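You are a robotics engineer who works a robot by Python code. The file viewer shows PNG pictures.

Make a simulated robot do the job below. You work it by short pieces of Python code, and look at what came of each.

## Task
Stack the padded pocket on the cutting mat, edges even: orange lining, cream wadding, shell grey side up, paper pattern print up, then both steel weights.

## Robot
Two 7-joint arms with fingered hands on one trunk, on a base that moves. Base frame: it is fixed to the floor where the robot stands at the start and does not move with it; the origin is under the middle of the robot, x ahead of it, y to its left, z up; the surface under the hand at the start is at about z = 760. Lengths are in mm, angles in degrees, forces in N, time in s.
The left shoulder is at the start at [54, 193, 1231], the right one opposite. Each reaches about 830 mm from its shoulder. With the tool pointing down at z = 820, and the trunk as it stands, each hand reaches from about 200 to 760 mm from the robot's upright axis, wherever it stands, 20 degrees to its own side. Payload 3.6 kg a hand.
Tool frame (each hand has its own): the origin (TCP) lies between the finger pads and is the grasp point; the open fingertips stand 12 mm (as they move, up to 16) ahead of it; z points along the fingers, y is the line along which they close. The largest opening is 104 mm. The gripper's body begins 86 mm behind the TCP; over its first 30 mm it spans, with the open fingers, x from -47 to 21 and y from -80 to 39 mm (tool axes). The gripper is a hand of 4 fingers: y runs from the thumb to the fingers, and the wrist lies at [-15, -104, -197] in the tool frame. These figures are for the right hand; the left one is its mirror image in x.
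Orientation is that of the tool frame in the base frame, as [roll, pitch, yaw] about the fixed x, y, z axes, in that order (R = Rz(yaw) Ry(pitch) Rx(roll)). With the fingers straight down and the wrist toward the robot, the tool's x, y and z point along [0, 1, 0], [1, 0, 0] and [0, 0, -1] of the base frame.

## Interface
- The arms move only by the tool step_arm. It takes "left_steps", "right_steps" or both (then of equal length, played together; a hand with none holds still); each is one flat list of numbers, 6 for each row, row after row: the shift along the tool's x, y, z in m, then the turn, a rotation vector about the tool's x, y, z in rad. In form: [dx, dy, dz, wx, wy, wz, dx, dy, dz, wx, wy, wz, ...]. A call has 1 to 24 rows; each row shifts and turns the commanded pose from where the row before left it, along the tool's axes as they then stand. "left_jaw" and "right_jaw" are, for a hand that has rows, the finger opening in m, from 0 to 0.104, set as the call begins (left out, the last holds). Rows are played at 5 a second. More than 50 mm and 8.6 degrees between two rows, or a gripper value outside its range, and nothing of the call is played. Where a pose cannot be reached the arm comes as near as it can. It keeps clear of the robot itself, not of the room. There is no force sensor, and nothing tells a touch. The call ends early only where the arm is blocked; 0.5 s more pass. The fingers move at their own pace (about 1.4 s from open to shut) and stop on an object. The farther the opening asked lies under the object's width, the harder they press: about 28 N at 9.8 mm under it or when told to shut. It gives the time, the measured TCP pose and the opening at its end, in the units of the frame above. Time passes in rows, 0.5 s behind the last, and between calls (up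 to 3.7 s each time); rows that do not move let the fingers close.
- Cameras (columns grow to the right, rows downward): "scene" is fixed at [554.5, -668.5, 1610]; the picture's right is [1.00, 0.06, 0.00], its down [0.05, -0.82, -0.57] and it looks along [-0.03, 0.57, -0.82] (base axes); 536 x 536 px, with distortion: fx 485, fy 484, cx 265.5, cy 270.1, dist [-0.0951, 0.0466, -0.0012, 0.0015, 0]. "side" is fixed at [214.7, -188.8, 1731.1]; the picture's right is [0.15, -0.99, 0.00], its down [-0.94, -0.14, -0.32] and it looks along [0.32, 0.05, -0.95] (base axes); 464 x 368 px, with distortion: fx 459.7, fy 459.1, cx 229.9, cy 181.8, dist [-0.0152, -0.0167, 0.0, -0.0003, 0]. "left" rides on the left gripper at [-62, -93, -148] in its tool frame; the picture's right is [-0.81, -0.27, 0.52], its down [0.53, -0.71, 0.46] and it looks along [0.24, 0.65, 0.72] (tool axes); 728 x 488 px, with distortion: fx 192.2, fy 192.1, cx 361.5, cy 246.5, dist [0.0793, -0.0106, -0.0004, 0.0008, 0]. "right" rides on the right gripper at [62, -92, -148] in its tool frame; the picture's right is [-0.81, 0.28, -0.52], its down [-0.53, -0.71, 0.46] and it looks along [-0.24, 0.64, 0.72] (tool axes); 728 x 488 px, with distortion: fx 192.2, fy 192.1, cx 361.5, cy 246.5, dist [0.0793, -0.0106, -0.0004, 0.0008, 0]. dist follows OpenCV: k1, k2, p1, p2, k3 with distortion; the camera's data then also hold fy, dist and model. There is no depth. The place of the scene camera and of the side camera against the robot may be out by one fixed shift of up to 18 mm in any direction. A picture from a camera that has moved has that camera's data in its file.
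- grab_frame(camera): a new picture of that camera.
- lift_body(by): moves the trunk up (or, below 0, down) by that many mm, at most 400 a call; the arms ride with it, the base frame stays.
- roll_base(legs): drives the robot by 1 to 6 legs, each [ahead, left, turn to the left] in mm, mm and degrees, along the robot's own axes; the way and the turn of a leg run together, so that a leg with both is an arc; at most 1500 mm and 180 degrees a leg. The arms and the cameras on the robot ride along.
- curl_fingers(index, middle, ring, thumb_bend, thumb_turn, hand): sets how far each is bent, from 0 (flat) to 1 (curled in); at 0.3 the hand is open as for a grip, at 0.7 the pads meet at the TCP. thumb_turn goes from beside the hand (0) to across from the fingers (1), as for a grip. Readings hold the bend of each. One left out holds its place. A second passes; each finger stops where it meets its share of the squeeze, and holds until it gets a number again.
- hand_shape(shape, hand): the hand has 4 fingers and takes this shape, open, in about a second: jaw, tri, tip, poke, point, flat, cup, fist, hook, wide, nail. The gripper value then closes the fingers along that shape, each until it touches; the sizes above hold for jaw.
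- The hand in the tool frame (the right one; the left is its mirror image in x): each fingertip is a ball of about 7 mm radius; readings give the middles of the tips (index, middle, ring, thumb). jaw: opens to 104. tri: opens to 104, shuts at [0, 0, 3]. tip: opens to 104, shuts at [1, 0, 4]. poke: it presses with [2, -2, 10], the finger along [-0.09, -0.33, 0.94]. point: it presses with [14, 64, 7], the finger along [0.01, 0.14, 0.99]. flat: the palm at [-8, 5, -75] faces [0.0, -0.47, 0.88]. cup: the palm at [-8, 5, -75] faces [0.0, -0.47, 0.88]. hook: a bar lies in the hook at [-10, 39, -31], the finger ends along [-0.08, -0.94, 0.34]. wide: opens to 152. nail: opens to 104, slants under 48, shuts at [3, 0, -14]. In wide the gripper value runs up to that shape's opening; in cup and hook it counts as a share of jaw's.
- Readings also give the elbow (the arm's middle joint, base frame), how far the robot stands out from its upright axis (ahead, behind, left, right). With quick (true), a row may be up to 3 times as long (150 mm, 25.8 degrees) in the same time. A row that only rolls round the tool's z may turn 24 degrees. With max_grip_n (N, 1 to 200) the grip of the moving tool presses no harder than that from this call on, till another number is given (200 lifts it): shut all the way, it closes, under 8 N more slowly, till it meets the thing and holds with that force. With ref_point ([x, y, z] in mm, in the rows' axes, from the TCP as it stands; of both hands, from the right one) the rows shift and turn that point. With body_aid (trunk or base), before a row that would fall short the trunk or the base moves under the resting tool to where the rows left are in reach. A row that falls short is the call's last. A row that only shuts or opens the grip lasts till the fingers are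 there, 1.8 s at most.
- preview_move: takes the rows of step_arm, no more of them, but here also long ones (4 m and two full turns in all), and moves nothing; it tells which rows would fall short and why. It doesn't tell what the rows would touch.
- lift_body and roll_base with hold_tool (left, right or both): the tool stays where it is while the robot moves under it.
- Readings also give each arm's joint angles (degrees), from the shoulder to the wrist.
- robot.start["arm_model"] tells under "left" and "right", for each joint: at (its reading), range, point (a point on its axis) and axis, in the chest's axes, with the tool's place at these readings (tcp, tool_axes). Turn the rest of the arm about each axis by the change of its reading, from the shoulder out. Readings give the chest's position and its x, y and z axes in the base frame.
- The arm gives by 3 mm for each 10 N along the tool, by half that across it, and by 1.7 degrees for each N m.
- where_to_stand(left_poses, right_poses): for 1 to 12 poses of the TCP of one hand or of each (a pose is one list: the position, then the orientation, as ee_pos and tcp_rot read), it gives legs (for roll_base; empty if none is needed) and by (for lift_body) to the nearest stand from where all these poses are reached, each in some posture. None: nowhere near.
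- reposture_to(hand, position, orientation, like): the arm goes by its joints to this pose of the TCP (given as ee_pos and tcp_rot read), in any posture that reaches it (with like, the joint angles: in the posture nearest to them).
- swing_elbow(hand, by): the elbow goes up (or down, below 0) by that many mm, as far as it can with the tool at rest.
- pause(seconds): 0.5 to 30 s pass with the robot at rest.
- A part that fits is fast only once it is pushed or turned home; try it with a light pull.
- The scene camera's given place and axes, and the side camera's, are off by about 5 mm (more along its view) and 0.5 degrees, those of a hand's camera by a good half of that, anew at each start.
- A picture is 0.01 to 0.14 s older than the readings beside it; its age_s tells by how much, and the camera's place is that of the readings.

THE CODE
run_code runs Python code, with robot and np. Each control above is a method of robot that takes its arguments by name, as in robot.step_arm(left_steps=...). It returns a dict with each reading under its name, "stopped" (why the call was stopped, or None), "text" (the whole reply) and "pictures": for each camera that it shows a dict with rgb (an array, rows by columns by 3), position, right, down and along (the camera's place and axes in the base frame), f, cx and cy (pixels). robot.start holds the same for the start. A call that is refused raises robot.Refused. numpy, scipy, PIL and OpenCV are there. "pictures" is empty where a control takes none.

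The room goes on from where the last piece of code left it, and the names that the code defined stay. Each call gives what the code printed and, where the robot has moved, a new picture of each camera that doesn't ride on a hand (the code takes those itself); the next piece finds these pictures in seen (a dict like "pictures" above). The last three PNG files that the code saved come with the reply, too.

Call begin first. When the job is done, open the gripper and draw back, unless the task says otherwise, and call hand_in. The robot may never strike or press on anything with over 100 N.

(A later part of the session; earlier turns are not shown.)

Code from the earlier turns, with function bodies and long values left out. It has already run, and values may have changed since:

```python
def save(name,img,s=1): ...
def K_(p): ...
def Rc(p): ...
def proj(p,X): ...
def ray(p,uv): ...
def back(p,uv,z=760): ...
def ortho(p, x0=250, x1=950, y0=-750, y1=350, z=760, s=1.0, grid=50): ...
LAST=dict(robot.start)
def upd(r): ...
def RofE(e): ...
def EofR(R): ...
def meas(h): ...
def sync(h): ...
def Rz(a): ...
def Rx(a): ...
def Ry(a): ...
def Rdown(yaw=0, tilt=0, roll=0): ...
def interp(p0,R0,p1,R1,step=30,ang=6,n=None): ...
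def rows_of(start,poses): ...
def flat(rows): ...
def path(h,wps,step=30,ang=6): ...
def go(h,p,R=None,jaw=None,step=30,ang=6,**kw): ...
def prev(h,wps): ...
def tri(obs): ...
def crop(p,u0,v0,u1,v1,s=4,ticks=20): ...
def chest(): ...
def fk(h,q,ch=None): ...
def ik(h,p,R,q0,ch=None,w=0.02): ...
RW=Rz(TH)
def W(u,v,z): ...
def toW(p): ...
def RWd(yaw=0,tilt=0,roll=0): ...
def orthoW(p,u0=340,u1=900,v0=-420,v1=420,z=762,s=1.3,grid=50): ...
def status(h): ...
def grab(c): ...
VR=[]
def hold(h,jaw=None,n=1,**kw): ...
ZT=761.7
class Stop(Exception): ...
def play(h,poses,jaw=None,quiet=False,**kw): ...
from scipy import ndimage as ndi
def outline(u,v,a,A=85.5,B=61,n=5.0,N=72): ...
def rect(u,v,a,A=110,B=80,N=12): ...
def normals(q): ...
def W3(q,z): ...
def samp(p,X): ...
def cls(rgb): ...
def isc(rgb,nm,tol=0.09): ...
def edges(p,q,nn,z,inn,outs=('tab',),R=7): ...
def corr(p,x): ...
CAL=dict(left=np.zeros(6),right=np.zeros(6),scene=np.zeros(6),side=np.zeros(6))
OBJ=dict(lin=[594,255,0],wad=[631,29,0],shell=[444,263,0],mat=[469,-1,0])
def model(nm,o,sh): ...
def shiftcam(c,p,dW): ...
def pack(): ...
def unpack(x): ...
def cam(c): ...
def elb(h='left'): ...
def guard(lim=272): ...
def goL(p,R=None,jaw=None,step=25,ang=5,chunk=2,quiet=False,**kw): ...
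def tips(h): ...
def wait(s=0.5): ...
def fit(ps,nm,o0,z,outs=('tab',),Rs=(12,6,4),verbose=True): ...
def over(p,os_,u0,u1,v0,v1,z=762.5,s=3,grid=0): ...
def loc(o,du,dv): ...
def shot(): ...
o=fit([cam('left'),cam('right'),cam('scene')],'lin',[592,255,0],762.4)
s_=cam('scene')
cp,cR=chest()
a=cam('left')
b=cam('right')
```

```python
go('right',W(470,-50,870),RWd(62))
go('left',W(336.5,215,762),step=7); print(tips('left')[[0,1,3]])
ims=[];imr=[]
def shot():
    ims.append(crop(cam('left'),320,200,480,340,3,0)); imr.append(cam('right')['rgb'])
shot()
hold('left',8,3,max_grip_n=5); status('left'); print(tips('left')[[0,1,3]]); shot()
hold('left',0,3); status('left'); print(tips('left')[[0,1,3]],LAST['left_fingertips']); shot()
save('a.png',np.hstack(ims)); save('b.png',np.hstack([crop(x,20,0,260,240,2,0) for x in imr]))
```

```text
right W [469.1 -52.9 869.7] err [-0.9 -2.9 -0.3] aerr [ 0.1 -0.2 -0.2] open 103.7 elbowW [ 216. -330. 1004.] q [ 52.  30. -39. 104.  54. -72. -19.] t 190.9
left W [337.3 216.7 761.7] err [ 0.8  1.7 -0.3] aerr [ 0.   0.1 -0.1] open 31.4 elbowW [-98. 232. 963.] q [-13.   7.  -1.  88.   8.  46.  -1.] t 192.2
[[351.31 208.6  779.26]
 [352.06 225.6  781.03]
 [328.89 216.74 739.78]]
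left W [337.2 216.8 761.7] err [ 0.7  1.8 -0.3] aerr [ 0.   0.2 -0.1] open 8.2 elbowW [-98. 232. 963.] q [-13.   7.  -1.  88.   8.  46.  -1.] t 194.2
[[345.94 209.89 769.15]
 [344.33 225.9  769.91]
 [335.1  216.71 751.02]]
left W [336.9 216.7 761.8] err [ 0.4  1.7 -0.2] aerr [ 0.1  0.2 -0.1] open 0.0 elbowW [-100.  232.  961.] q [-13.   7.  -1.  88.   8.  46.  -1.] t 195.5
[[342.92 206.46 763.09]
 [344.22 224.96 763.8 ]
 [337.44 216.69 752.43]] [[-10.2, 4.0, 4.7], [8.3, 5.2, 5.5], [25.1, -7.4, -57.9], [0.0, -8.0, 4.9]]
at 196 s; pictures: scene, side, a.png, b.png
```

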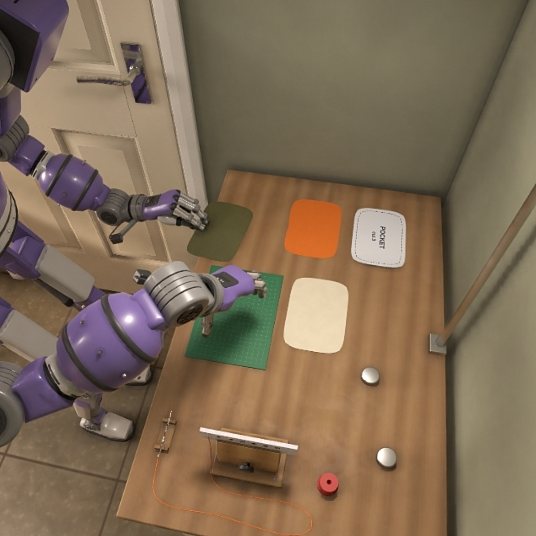

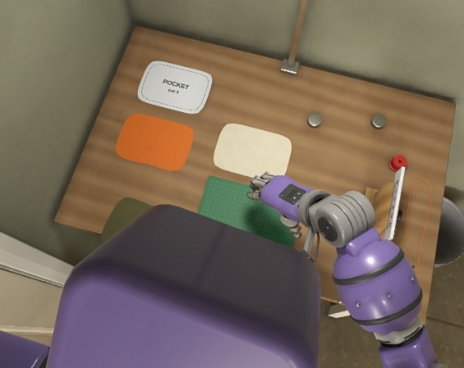

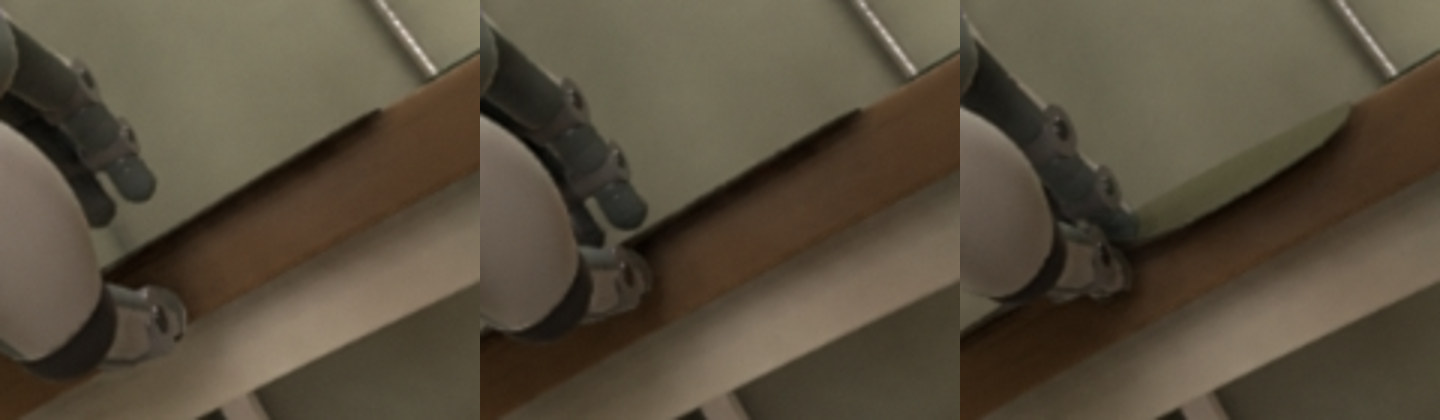

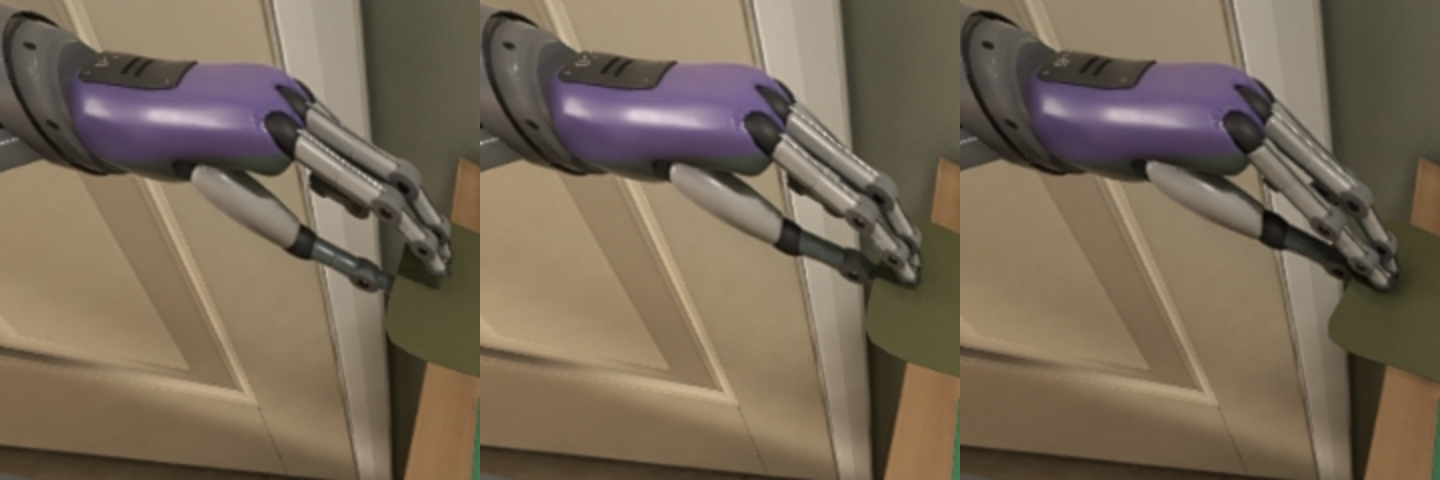

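```python
ims=[];imr=[]
def shot():
    ims.append(cam('left')); imr.append(cam('right'))
go('left',W(336.5,215,775),step=5); shot()
go('left',W(350,215,810),step=8); shot()
go('left',W(380,215,860),step=10); wait(); shot()
print(LAST['left_fingertips'])
save('a.png',np.hstack([crop(x,290,170,520,400,2,0) for x in ims])); save('b.png',np.hstack([crop(x,100,0,330,240,2,0) for x in imr]))
```

```text
left W [336.8 215.4 776.4] err [0.3 0.4 1.4] aerr [0.1 0.1 0. ] open 0.0 elbowW [-106.  233.  966.] q [-14.   7.  -1.  92.   8.  44.  -2.] t 196.5
left W [351.  217.  810.9] err [1.  2.  0.9] aerr [0.1 0.1 0.1] open 0.0 elbowW [-117.  235.  971.] q [-16.   7.   0. 101.   9.  36.  -2.] t 197.9
left W [380.3 216.1 860.9] err [0.3 1.1 0.9] aerr [-0.   0.3  0. ] open 0.0 elbowW [-114.  233.  970.] q [-16.   7.   2. 112.  10.  25.  -3.] t 199.5
[[-10.2, 4.0, 4.7], [8.8, 4.5, 7.0], [25.6, -3.7, -63.4], [-0.1, -6.1, 5.6]]
at 200 s; pictures: scene, side, a.png, b.png
```

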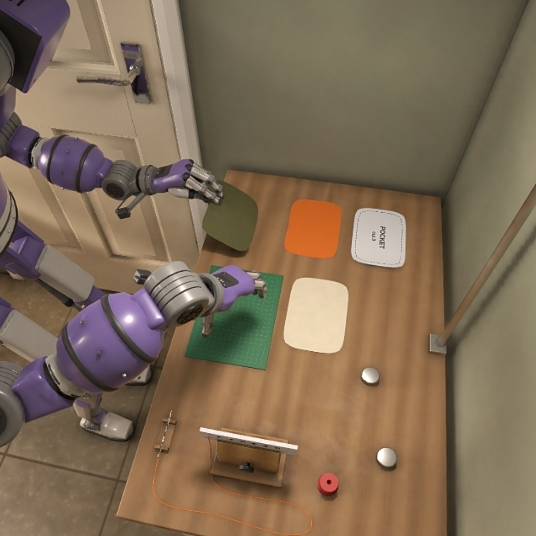

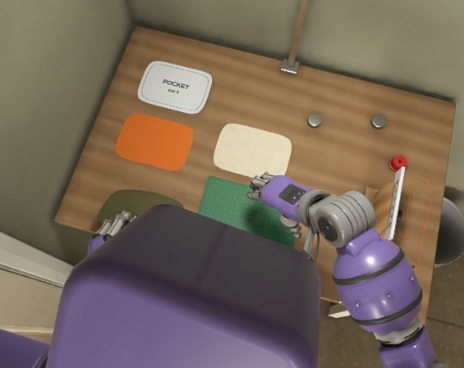

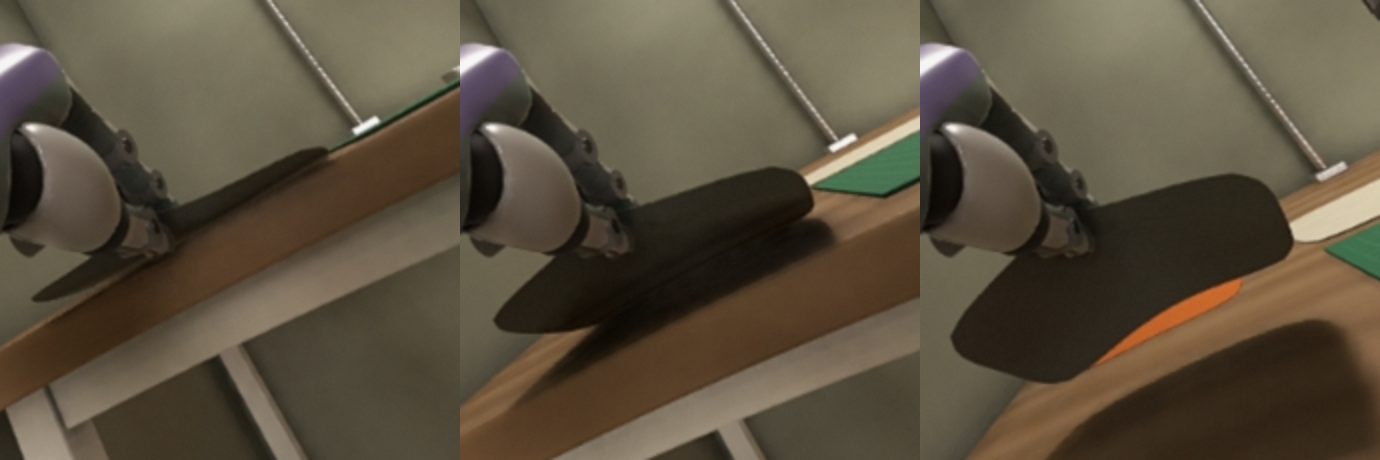

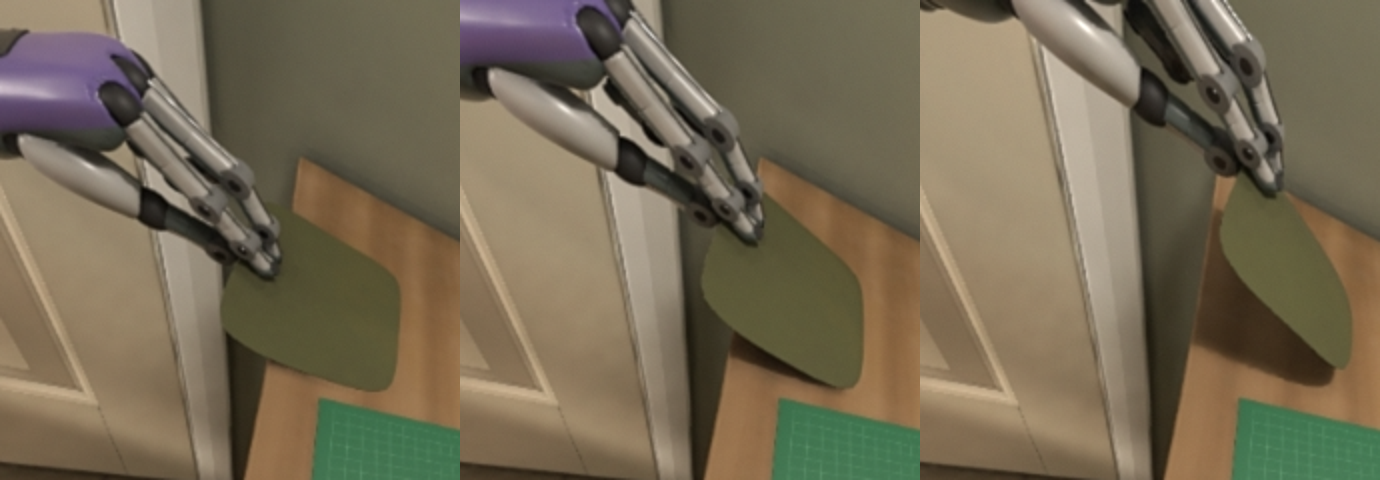

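```python
def RWr(yaw,tilt,roll=180): return RWd(yaw,tilt)@Rz(roll)
for tgt,yaw in[((585,30,790),0),((585,-100,790),-10),((585,-100,790),0),((730,60,790),0),((520,60,900),0)]:
    for q7 in(-150,150):
        q,e,ae,el=ik('left',W(*tgt),RWr(yaw,45),[50,15,-20,70,10,-60,q7])
        print(tgt,yaw,q,e,ae,toW(el).round())
    r=robot.where_to_stand(left_poses=[list(map(float,np.r_[W(*tgt),EofR(RWr(yaw,45))]))])
    print(r['text'] if 'text' in r else r)
```

```text
(585, 30, 790) 0 [  59.8   -5.5  -30.4   59.8   10.4  -88.5 -151. ] 0.0 0.0 [ 263.  149. 1004.]
(585, 30, 790) 0 [ 52.6 -21.    8.4  66.8 -15.4 -87.7 170. ] 21.6 12.8 [227.  86. 995.]
legs: []
by: -200.0
(585, -100, 790) -10 [  75.3  -21.   -45.5   26.9   21.4  -73.1 -150. ] 0.1 0.0 [ 293.   63. 1079.]
(585, -100, 790) -10 [ 57.9 -21.   -5.9  51.7  -1.8 -79.2 170. ] 32.6 20.0 [ 247.   80. 1014.]
legs: [[75.0, -75.0, 0.0]]
by: -100.0
(585, -100, 790) 0 [  83.9  -21.   -81.2   20.5   56.8  -66.  -134.3] 1.9 0.5 [ 304.   55. 1104.]
(585, -100, 790) 0 [ 57.4 -21.   -1.2  51.8  -0.8 -77.5 170. ] 43.1 27.1 [ 246.   82. 1012.]
legs: [[75.0, -75.0, 0.0]]
by: -100.0
(730, 60, 790) 0 [  84.6   -9.9  -28.4   11.1   19.7  -56.9 -164.7] 40.3 8.9 [ 336.  127. 1115.]
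(730, 60, 790) 0 [ 91.4 -21.  101.8  22.1 -92.3 -48.9 170. ] 39.8 11.3 [ 333.  109. 1121.]
legs: [[150.0, 0.0, 0.0]]
by: -100.0
(520, 60, 900) 0 [  58.7    8.5  -38.2   96.3   25.7 -113.  -137.3] 0.0 0.0 [258. 222. 996.]
(520, 60, 900) 0 [  44.   -21.    -2.3  100.6  -19.1 -113.   170. ] 19.6 9.7 [190.  81. 974.]
legs: []
by: 0.0
at 200 s; pictures: scene, side
```

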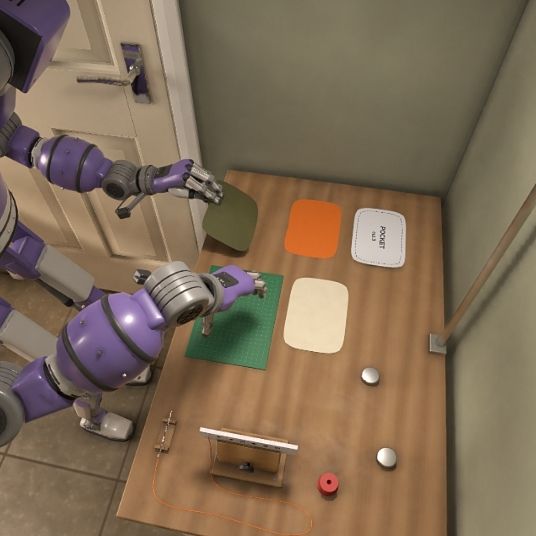

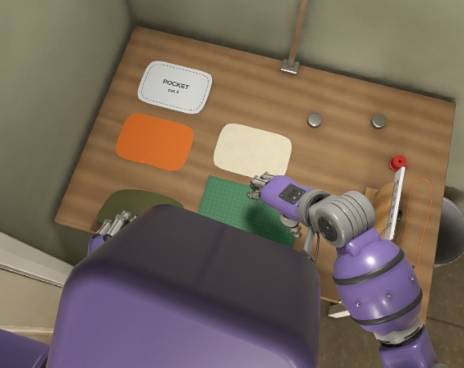

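```python
go('right',W(560,-20,860),RWd(20,0.5))
upd(robot.hand_shape(shape='tri',hand='right'))
go('right',W(627.4,29.3,810),jaw=56); wait()
go('right',W(627.4,29.3,784),step=10)
for z in(780,777,775,773,771.5):
    go('right',W(627.4,29.3,z),quiet=True); print(z,toW(meas('right')[0]),tips('right')[[0,1,3],2])
b=cam('right'); save('a.png',b['rgb'],1.5)
```

```text
right W [559.7 -23.2 859.1] err [-0.3 -3.2 -0.9] aerr [ 0.3  0.1 -0.4] open 103.7 elbowW [ 241. -242.  985.] q [ 55.  12. -38.  91.  18. -74.  20.] t 202.3
right W [627.8  26.7 807.7] err [ 0.4 -2.6 -2.3] aerr [ 0.2  0.2 -0.1] open 53.8 elbowW [ 287. -176. 1025.] q [ 66.   1. -44.  56.  19. -55.  18.] t 204.5
right W [626.9  26.9 783.7] err [-0.5 -2.4 -0.3] aerr [ 0.1 -0.1 -0.2] open 55.2 elbowW [ 285. -166. 1023.] q [ 66.  -1. -44.  51.  18. -50.  17.] t 205.9
780 [625.59  26.84 778.8 ] [774.79 775.15 775.64]
777 [626.49  27.76 774.8 ] [770.73 771.09 771.7 ]
775 [625.68  26.95 773.4 ] [769.39 769.75 770.24]
773 [628.53  26.7  773.1 ] [769.03 769.39 769.89]
771.5 [628.73  26.72 772.9 ] [768.85 769.27 769.69]
at 208 s; pictures: scene, side, a.png
```

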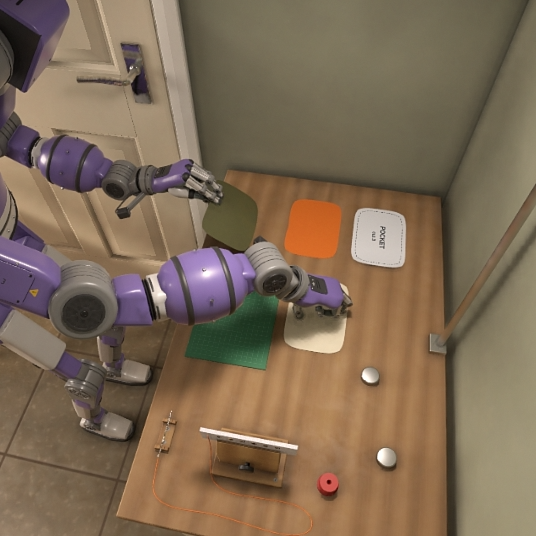

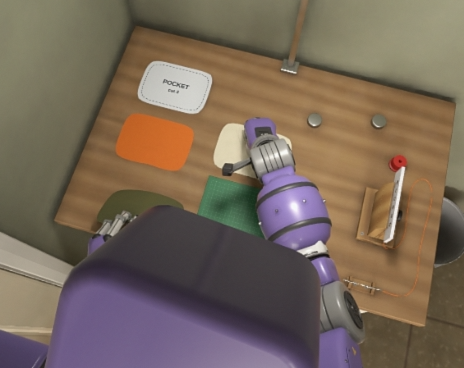

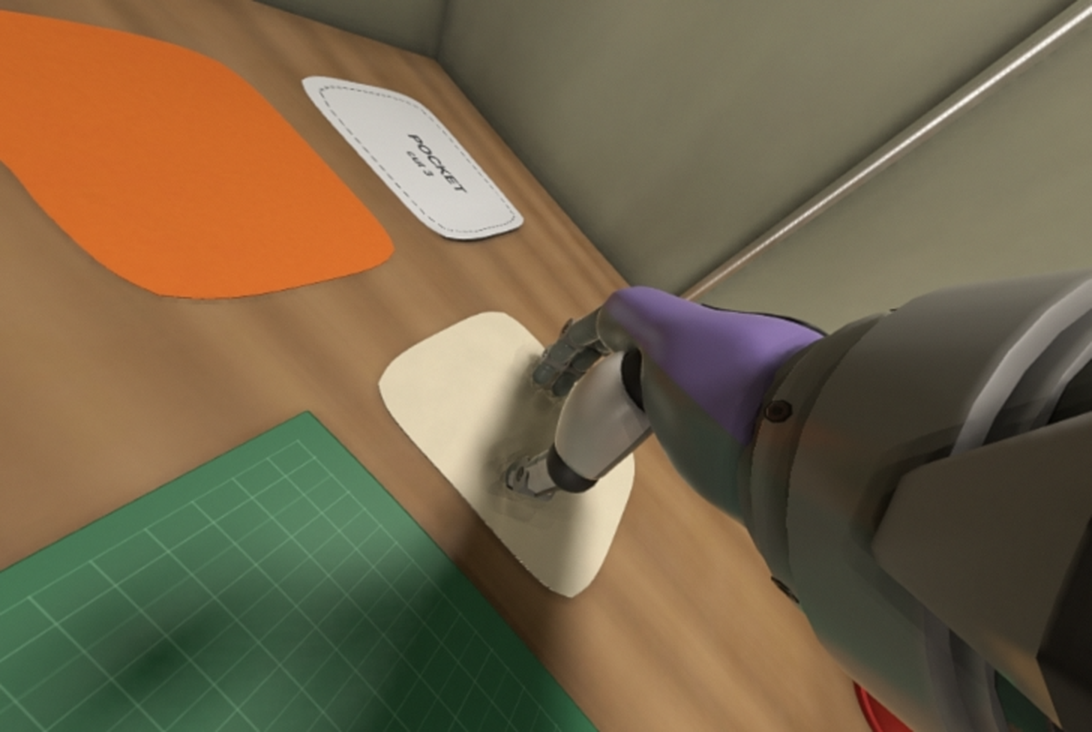

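```python
go('right',W(640,-50,771.5),step=10)
print(fit([cam('right')],'wad',[640,-50,0],763.5))
go('right',W(640,-135,771.5),step=10)
go('right',W(640,-135,830),step=15); wait()
b=cam('right'); s_=cam('scene')
OBJ['wad']=fit([b,s_],'wad',[640,-135,0],763.5)
go('right',W(560,-170,930),RWd(35))
save('a.png',orthoW(b))
```

```text
right W [639.8 -51.5 772.5] err [-0.2 -1.5  1. ] aerr [ 0.3 -0.1 -0.2] open 55.5 elbowW [ 285. -210. 1019.] q [ 65.   7. -41.  51.  27. -47.   8.] t 210.6
wad [641.9 -49.9  -0.5] n 52 rms 1.0 max 1.8
[641.88 -49.94  -0.53]
right W [ 640.3 -135.   772.9] err [0.3 0.  1.4] aerr [ 0.2 -0.  -0.2] open 38.5 elbowW [ 275. -267. 1020.] q [ 64.  17. -40.  55.  37. -46.  -0.] t 212.9
right W [ 641.4 -138.4  827.8] err [ 1.4 -3.4 -2.2] aerr [ 0.1 -0.1 -0.2] open 54.8 elbowW [ 275. -286. 1033.] q [ 65.  21. -38.  66.  36. -56.   4.] t 214.3
wad [ 641.9 -131.6    4.3] n 77 rms 1.06 max 2.5
right W [ 561.  -173.8  928.2] err [ 1.  -3.8 -1.8] aerr [-0.1 -0.2 -0.1] open 54.9 elbowW [ 233. -372. 1046.] q [ 61.  38. -33.  96.  54. -72.  -4.] t 216.3
at 216 s; pictures: scene, side, a.png
```

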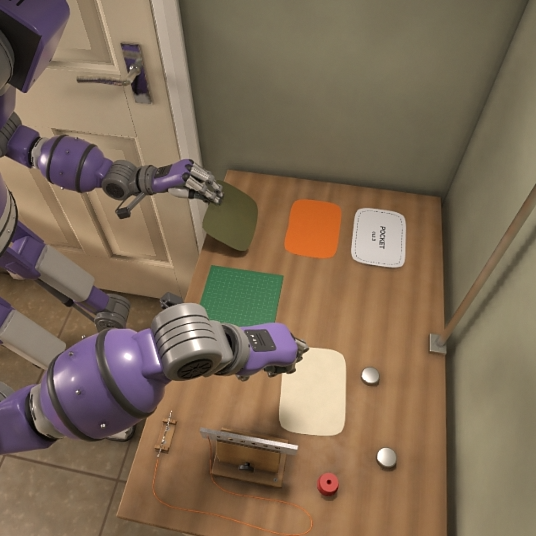

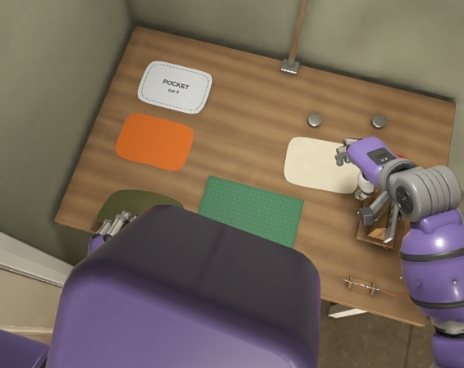

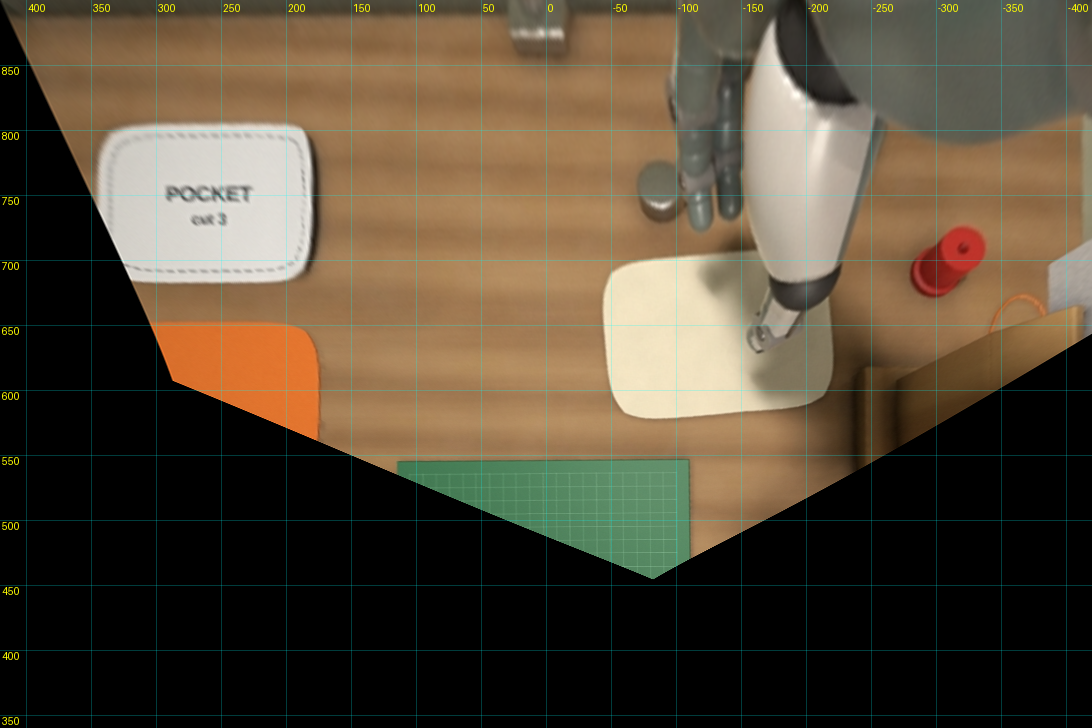

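```python
goL(W(450,170,920),RWd(0,45),step=20,ang=4)
goL(W(500,120,925),RWd(-5,16),step=20,ang=4); wait()
qa=np.array(LAST['left_joint angles'])
qb,e,ae,el=ik('left',W(570,70,950),RWr(0,70),qa+[0,0,-10,0,0,0,-165]); print(qb,e,ae,toW(el))
FL=[]
for s in np.linspace(0,1,13):
    p,R,pts=fk('left',qa+(qb-qa)*s); FL.append((p,R))
    cs=np.array([p+R@[x,0,z] for x in(-85,85) for z in(0,115)])
    print(round(s,2),toW(p).round(),'elbow',toW(pts[3]).round(),'min z',cs[:,2].min().round(),'v',toW(cs)[:,1].min().round(),toW(cs)[:,1].max().round(),'cam',toW(p+R@[-62,-93,-148]).round())
save('a.png',cam('right')['rgb'],1.3)
```

```text
left W [451.3 171.7 921.3] err [1.3 1.7 1.3] aerr [-0.2  0.  -0.1] open 0.0 elbowW [-50. 174. 938.] q [ -2.  -3.  -0. 130.   2. -24.  -4.] t 219.1
left W [499.6 119.7 925.1] err [-0.4 -0.3  0.1] aerr [ 0.2 -0.1  0.2] open 0.0 elbowW [116. 214. 925.] q [ 28.   5. -13. 125.  -2. -77.  10.] t 223.0
[  46.3   -1.8  -24.3  105.6   -5.2  -98.5 -157. ] 0.0 0.0 [205.77 170.35 960.  ]
0.0 [498. 119. 924.] elbow [113. 214. 925.] min z 813.0 v 32.0 204.0 cam [ 363.   68. 1040.]
0.08 [500. 121. 919.] elbow [121. 211. 927.] min z 792.0 v 41.0 217.0 cam [ 358.   70. 1027.]
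0.17 [502. 124. 915.] elbow [129. 207. 929.] min z 779.0 v 52.0 226.0 cam [ 354.   76. 1016.]
0.25 [506. 126. 915.] elbow [138. 203. 931.] min z 772.0 v 68.0 228.0 cam [ 352.   85. 1008.]
0.33 [512. 128. 916.] elbow [146. 200. 933.] min z 774.0 v 87.0 223.0 cam [ 352.   97. 1005.]
0.42 [518. 128. 918.] elbow [153. 196. 935.] min z 781.0 v 107.0 209.0 cam [ 355.  110. 1005.]
0.5 [526. 126. 923.] elbow [161. 193. 938.] min z 795.0 v 124.0 191.0 cam [ 362.  122. 1009.]
0.58 [534. 122. 928.] elbow [169. 189. 941.] min z 813.0 v 99.0 206.0 cam [ 372.  134. 1018.]
0.67 [543. 116. 933.] elbow [177. 185. 944.] min z 834.0 v 72.0 214.0 cam [ 386.  142. 1029.]
0.75 [551. 107. 938.] elbow [184. 182. 948.] min z 856.0 v 47.0 213.0 cam [ 403.  147. 1042.]
0.83 [559.  96. 943.] elbow [191. 178. 951.] min z 877.0 v 23.0 202.0 cam [ 422.  147. 1057.]
0.92 [565.  84. 947.] elbow [199. 174. 955.] min z 896.0 v 2.0 183.0 cam [ 442.  142. 1073.]
1.0 [570.  70. 950.] elbow [206. 171. 960.] min z 911.0 v -15.0 155.0 cam [ 463.  132. 1088.]
at 224 s; pictures: scene, side, a.png
```

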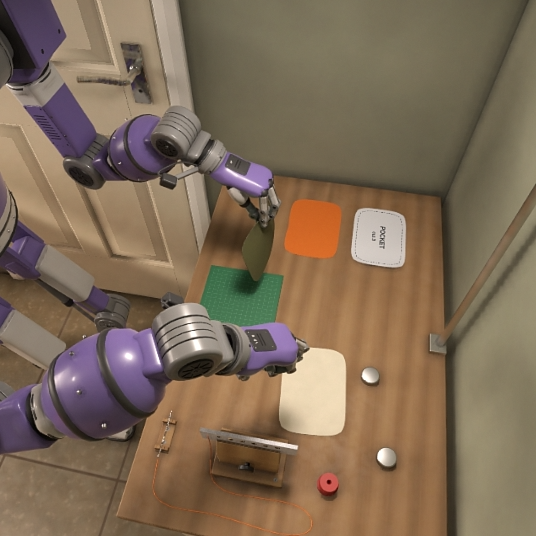

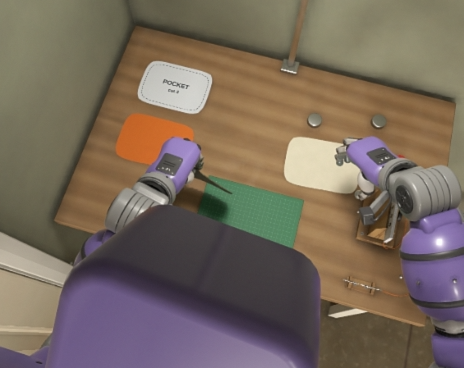

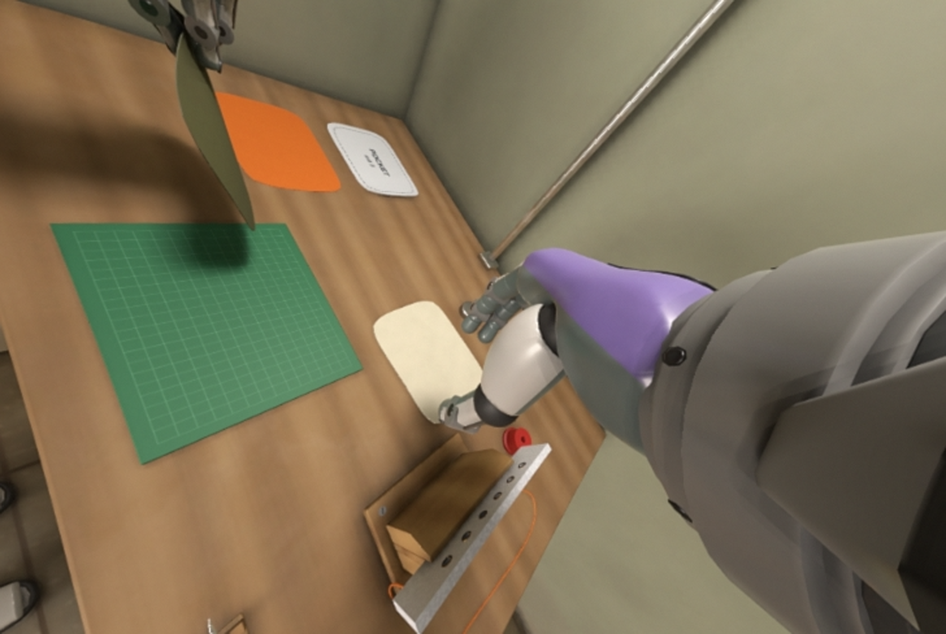

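```python
wps=[(p+[0,0,15],R) for p,R in FL[1:-1]]+[(W(570,70,950),RWr(0,70))]
r=prev('left',wps)
if 'every row is in reach' in r['text']:
    for k in range(0,len(wps),3):
        play('left',path('left',wps[k:k+3],20,5))
        if elb()[1]>280: print('elbow'); break
    wait()
    save('a.png',cam('right')['rgb'],1.3); save('b.png',cam('left')['rgb'],1.3)
```

```text
every row is in reach
left fingertips at the last pose, as now bent (base frame): [[579.0, -110.0, 945.0], [577.0, -129.0, 943.0], [513.0, -137.0, 977.0], [581.0, -120.0, 955.0]]
left W [506.6 127.1 929.8] err [0.3 0.9 0.3] aerr [ 0.2 -0.   0.1] open 0.0 elbowW [178. 294. 962.] q [ 42.  21. -30. 121.   6. -85. -11.] t 225.8
elbow
at 227 s; pictures: scene, side, a.png, b.png
```

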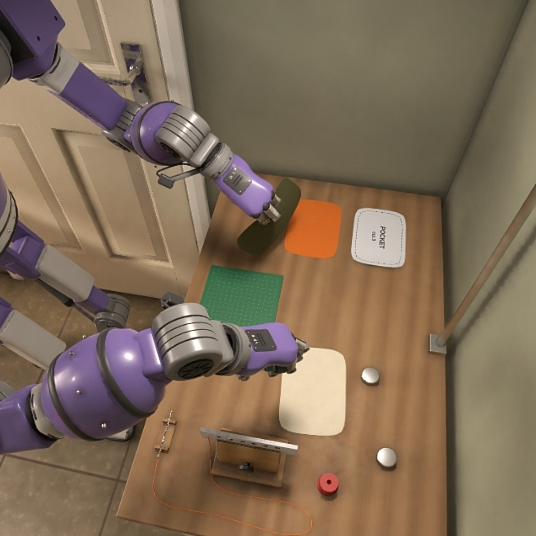

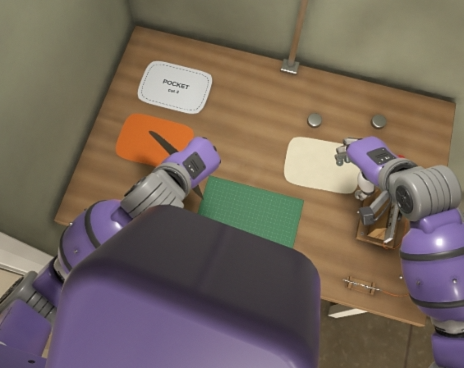

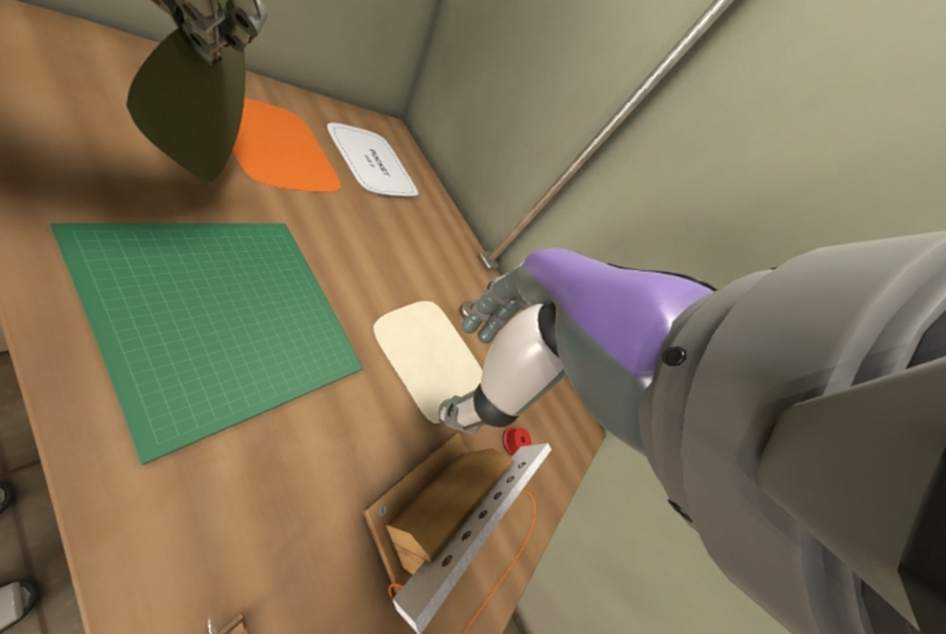

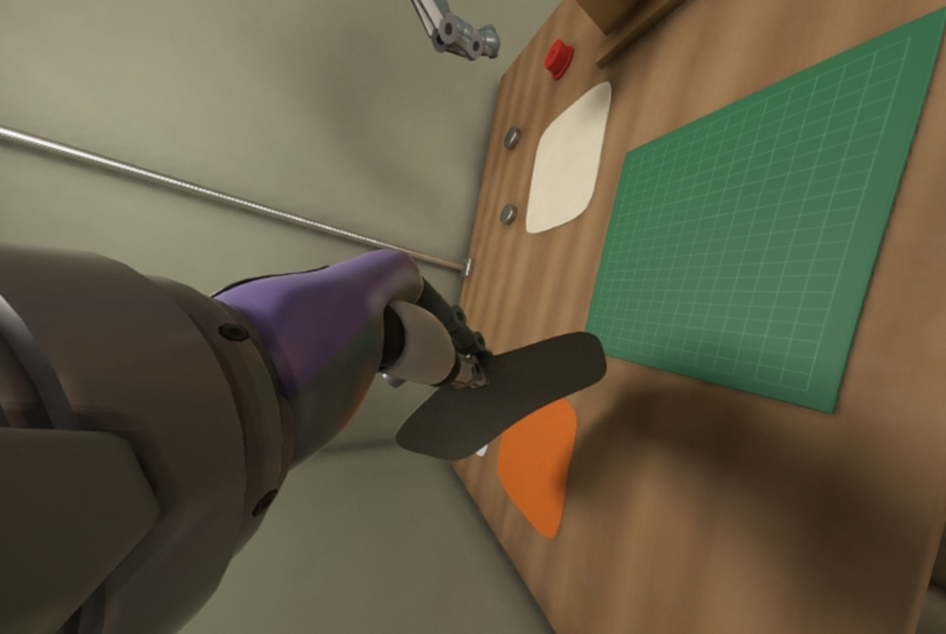

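```python
ps=path('left',wps[3:],20,5)
for i in range(0,len(ps),3):
    guard(245); play('left',ps[i:i+3])
    if elb()[1]>300: print('elbow'); break
wait()
save('a.png',cam('right')['rgb'],1.3); save('b.png',cam('left')['rgb'],1.3)
```

```text
left W [512.6 126.3 929.9] err [ 1.  -1.3 -0.7] aerr [-0.1  0.   0. ] open 0.0 elbowW [173. 259. 951.] q [ 40.  15. -26. 120.   3. -87. -32.] t 229.4
left W [518.6 127.1 934.1] err [ 0.4 -0.5  0.7] aerr [ 0.1  0.1 -0.1] open 0.0 elbowW [186. 259. 957.] q [ 42.  14. -28. 118.   4. -89. -46.] t 231.4
left W [525.7 128.  938.3] err [-0.1  2.2  0.8] aerr [0.1 0.3 0.2] open 0.0 elbowW [196. 257. 959.] q [ 44.  14. -29. 116.   5. -91. -59.] t 233.6
left W [535.7 121.5 943.1] err [ 1.5 -0.4  0.6] aerr [ 0.2 -0.1  0.2] open 0.0 elbowW [204. 252. 962.] q [ 46.  14. -31. 115.   5. -92. -72.] t 235.6
left W [543.3 117.6 948.4] err [0.5 2.  0.5] aerr [-0.1  0.2  0.1] open 0.0 elbowW [216. 256. 974.] q [ 49.  14. -33. 113.   8. -94. -84.] t 238.0
left W [550.8 107.3 953.8] err [-0.3  0.3  0.6] aerr [-0.2  0.2 -0.2] open 0.0 elbowW [226. 257. 975.] q [ 51.  15. -35. 112.   9. -95. -97.] t 240.0
left W [558.5  98.1 957.8] err [-0.3  1.7 -0.3] aerr [-0.   0.1  0. ] open 0.0 elbowW [236. 256. 987.] q [  54.   15.  -38.  110.   11.  -97. -109.] t 242.1
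left W [564.9  84.3 961.9] err [-0.4  0.3 -0.2] aerr [-0.2  0.1 -0.1] open 0.0 elbowW [245. 255. 993.] q [  56.   15.  -40.  108.   12.  -98. -122.] t 244.0
left W [569.3  70.2 950. ] err [-0.7  0.2  0. ] aerr [-0.1 -0.2  0.2] open 0.0 elbowW [249. 253. 993.] q [  57.   15.  -43.  106.   13.  -97. -135.] t 245.9
at 247 s; pictures: scene, side, a.png, b.png
```

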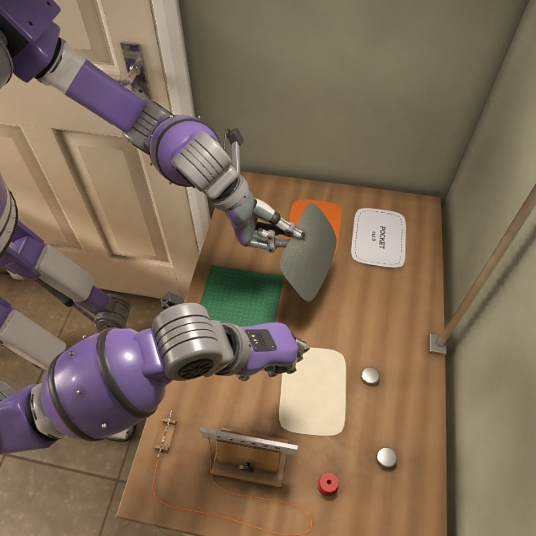

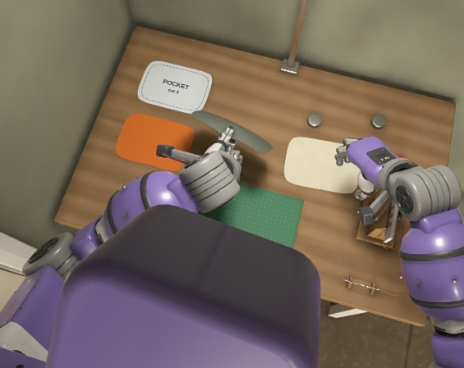

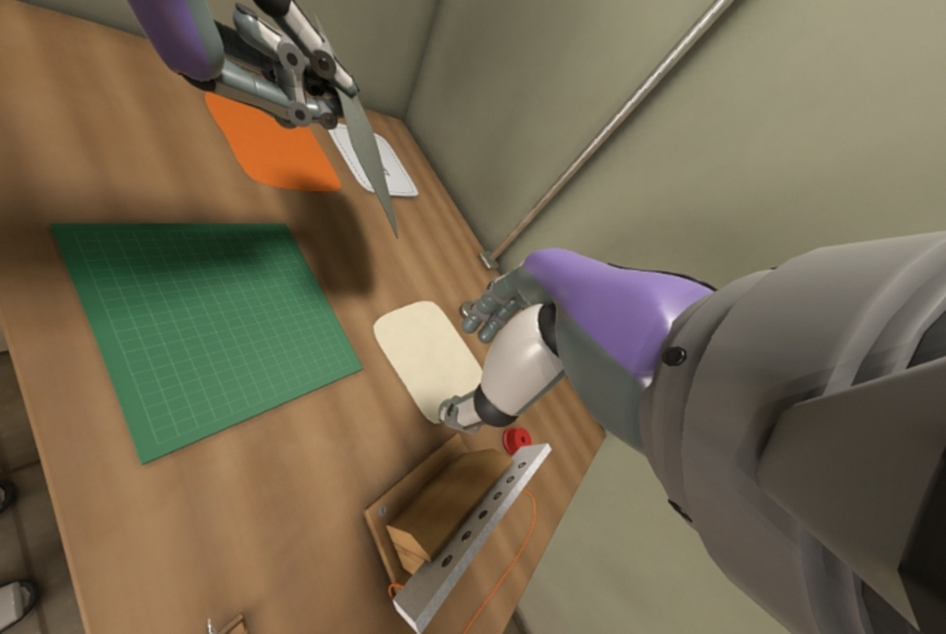

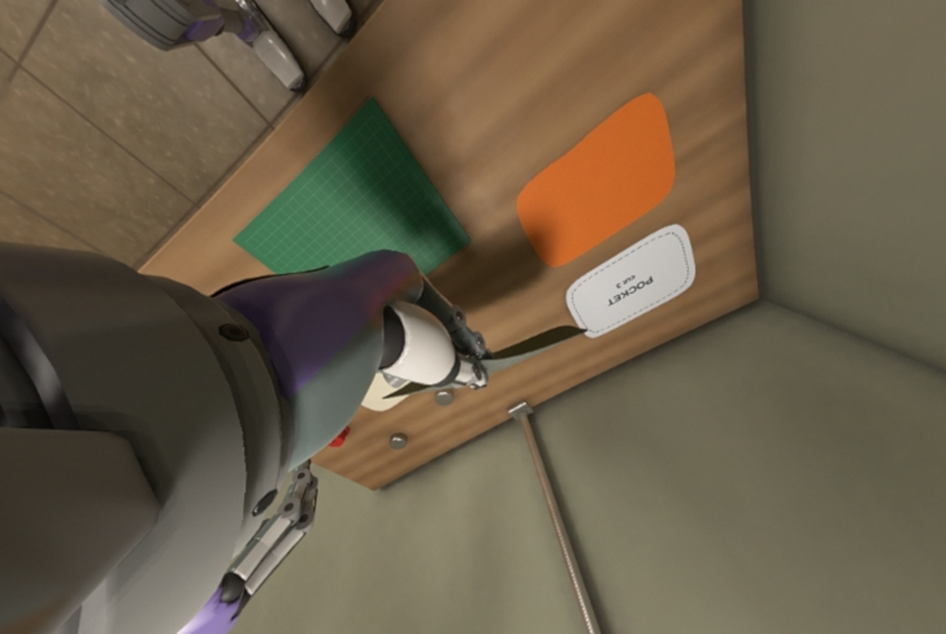

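```python
goL(W(640,55,880),RWr(0,62),step=20,ang=4)
ims=[];imr=[];sc=[]
def shot():
    ims.append(cam('left')); imr.append(cam('right')); sc.append(cam('scene'))
shot()
goL(W(630,55,845),RWr(0,58),step=10,ang=3); shot()
goL(W(605,55,812),RWr(0,54),step=8,ang=3); shot()
save('a.png',np.hstack([crop(x,160,60,400,300,2,0) for x in imr])); save('b.png',np.hstack([crop(x,240,220,400,380,3,0) for x in sc]))
```

```text
left W [639.8  56.1 881.1] err [-0.2  1.1  1.1] aerr [0.1 0.1 0. ] open 0.0 elbowW [ 290.  216. 1024.] q [  67.    8.  -46.   74.   20.  -84. -139.] t 249.7
left W [629.   56.5 846.1] err [-1.   1.5  1.1] aerr [-0.2 -0.2  0. ] open 0.0 elbowW [ 284.  212. 1022.] q [  66.    7.  -46.   70.   22.  -82. -140.] t 251.8
left W [604.9  54.6 813.1] err [-0.1 -0.4  1.1] aerr [ 0.1 -0.2 -0. ] open 0.0 elbowW [ 275.  213. 1011.] q [  63.    7.  -47.   70.   22.  -82. -140.] t 254.4
at 254 s; pictures: scene, side, a.png, b.png
```

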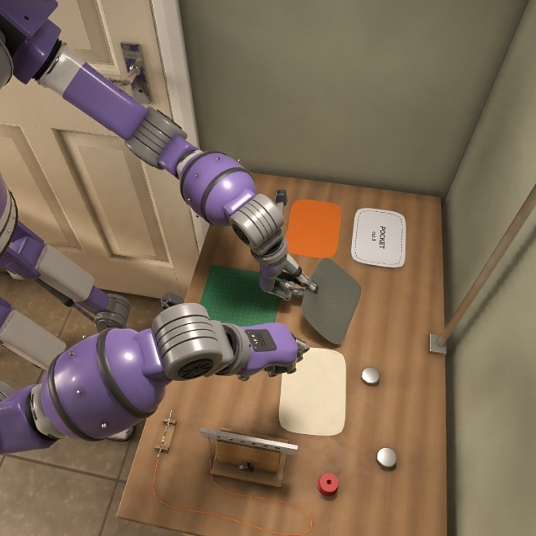

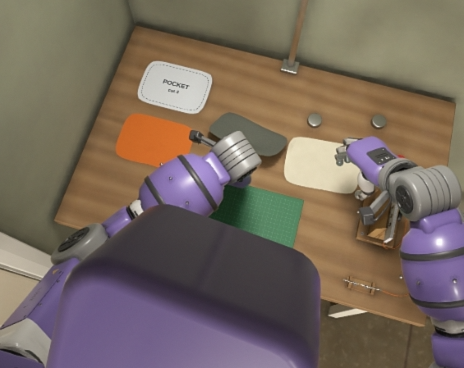

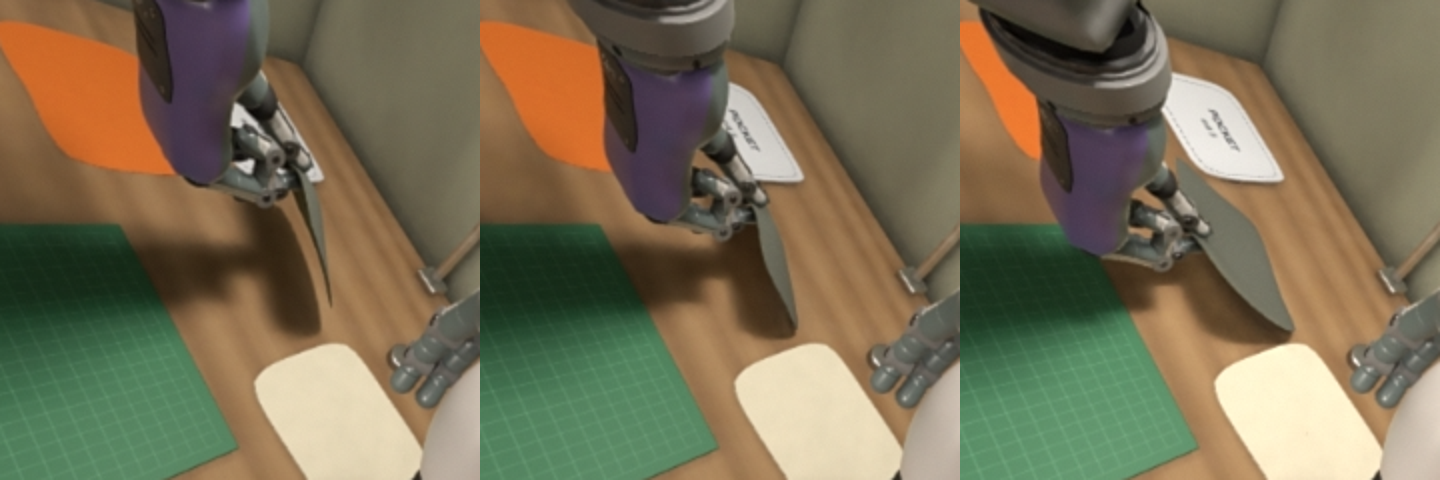

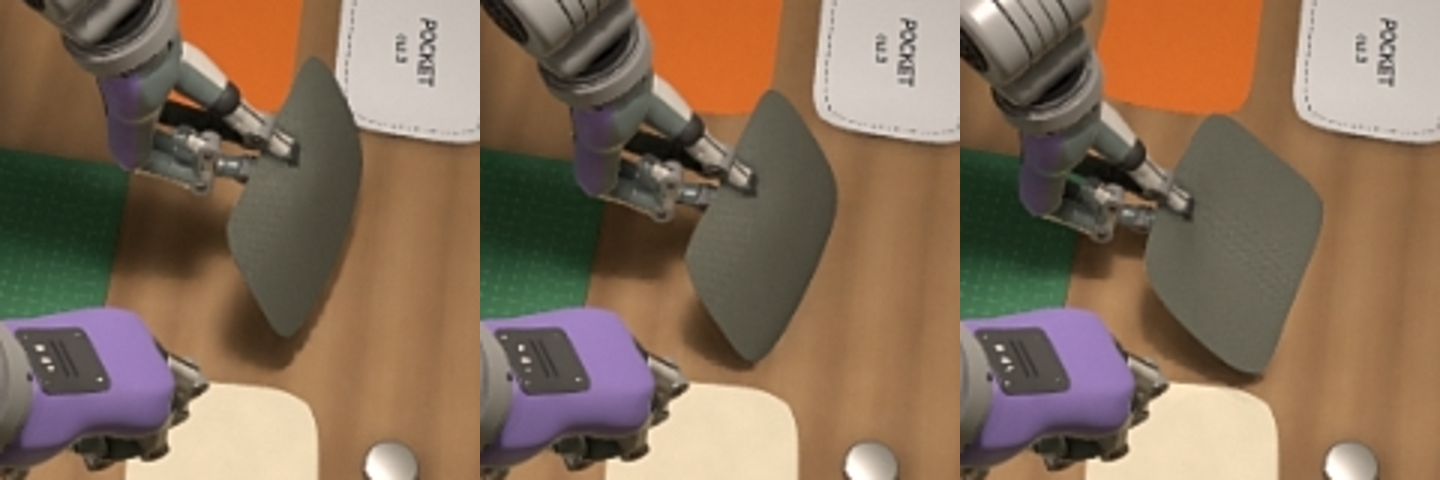

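```python
X,e=tri([(imr[-1],(262,193)),(sc[-1],(287.5,299.5))]); print('finger joint',toW(X),e)
X2,e=tri([(imr[-1],(228,185)),(sc[-1],(267,293))]); print('knuckle',toW(X2),e)
if min(X[2],X2[2])>787:
    ims=[];imr=[];sc=[]
    goL(W(600,62,800),RWr(7,50),step=6,ang=3); shot()
    hold('left',14,3); shot()
    goL(W(560,57,812),step=8); shot()
    save('a.png',np.hstack([crop(x,160,60,400,300,2,0) for x in imr])); save('b.png',np.hstack([crop(x,240,220,400,380,3,0) for x in sc]))
```

```text
finger joint [567.74  18.83 818.1 ] [0.5, 0.5]
knuckle [526.34  20.4  833.2 ] [3.5, 3.5]
left W [600.   62.3 802.2] err [-0.   0.3  2.2] aerr [-0.2 -0.2  0.1] open 0.0 elbowW [ 280.  201. 1012.] q [  64.    5.  -46.   64.   23.  -84. -135.] t 255.7
left W [560.9  56.7 811.1] err [ 0.9 -0.3 -0.9] aerr [-0.1 -0.   0.2] open 15.8 elbowW [255. 221. 996.] q [  59.    8.  -47.   78.   22.  -91. -131.] t 259.6
at 260 s; pictures: scene, side, a.png, b.png
```

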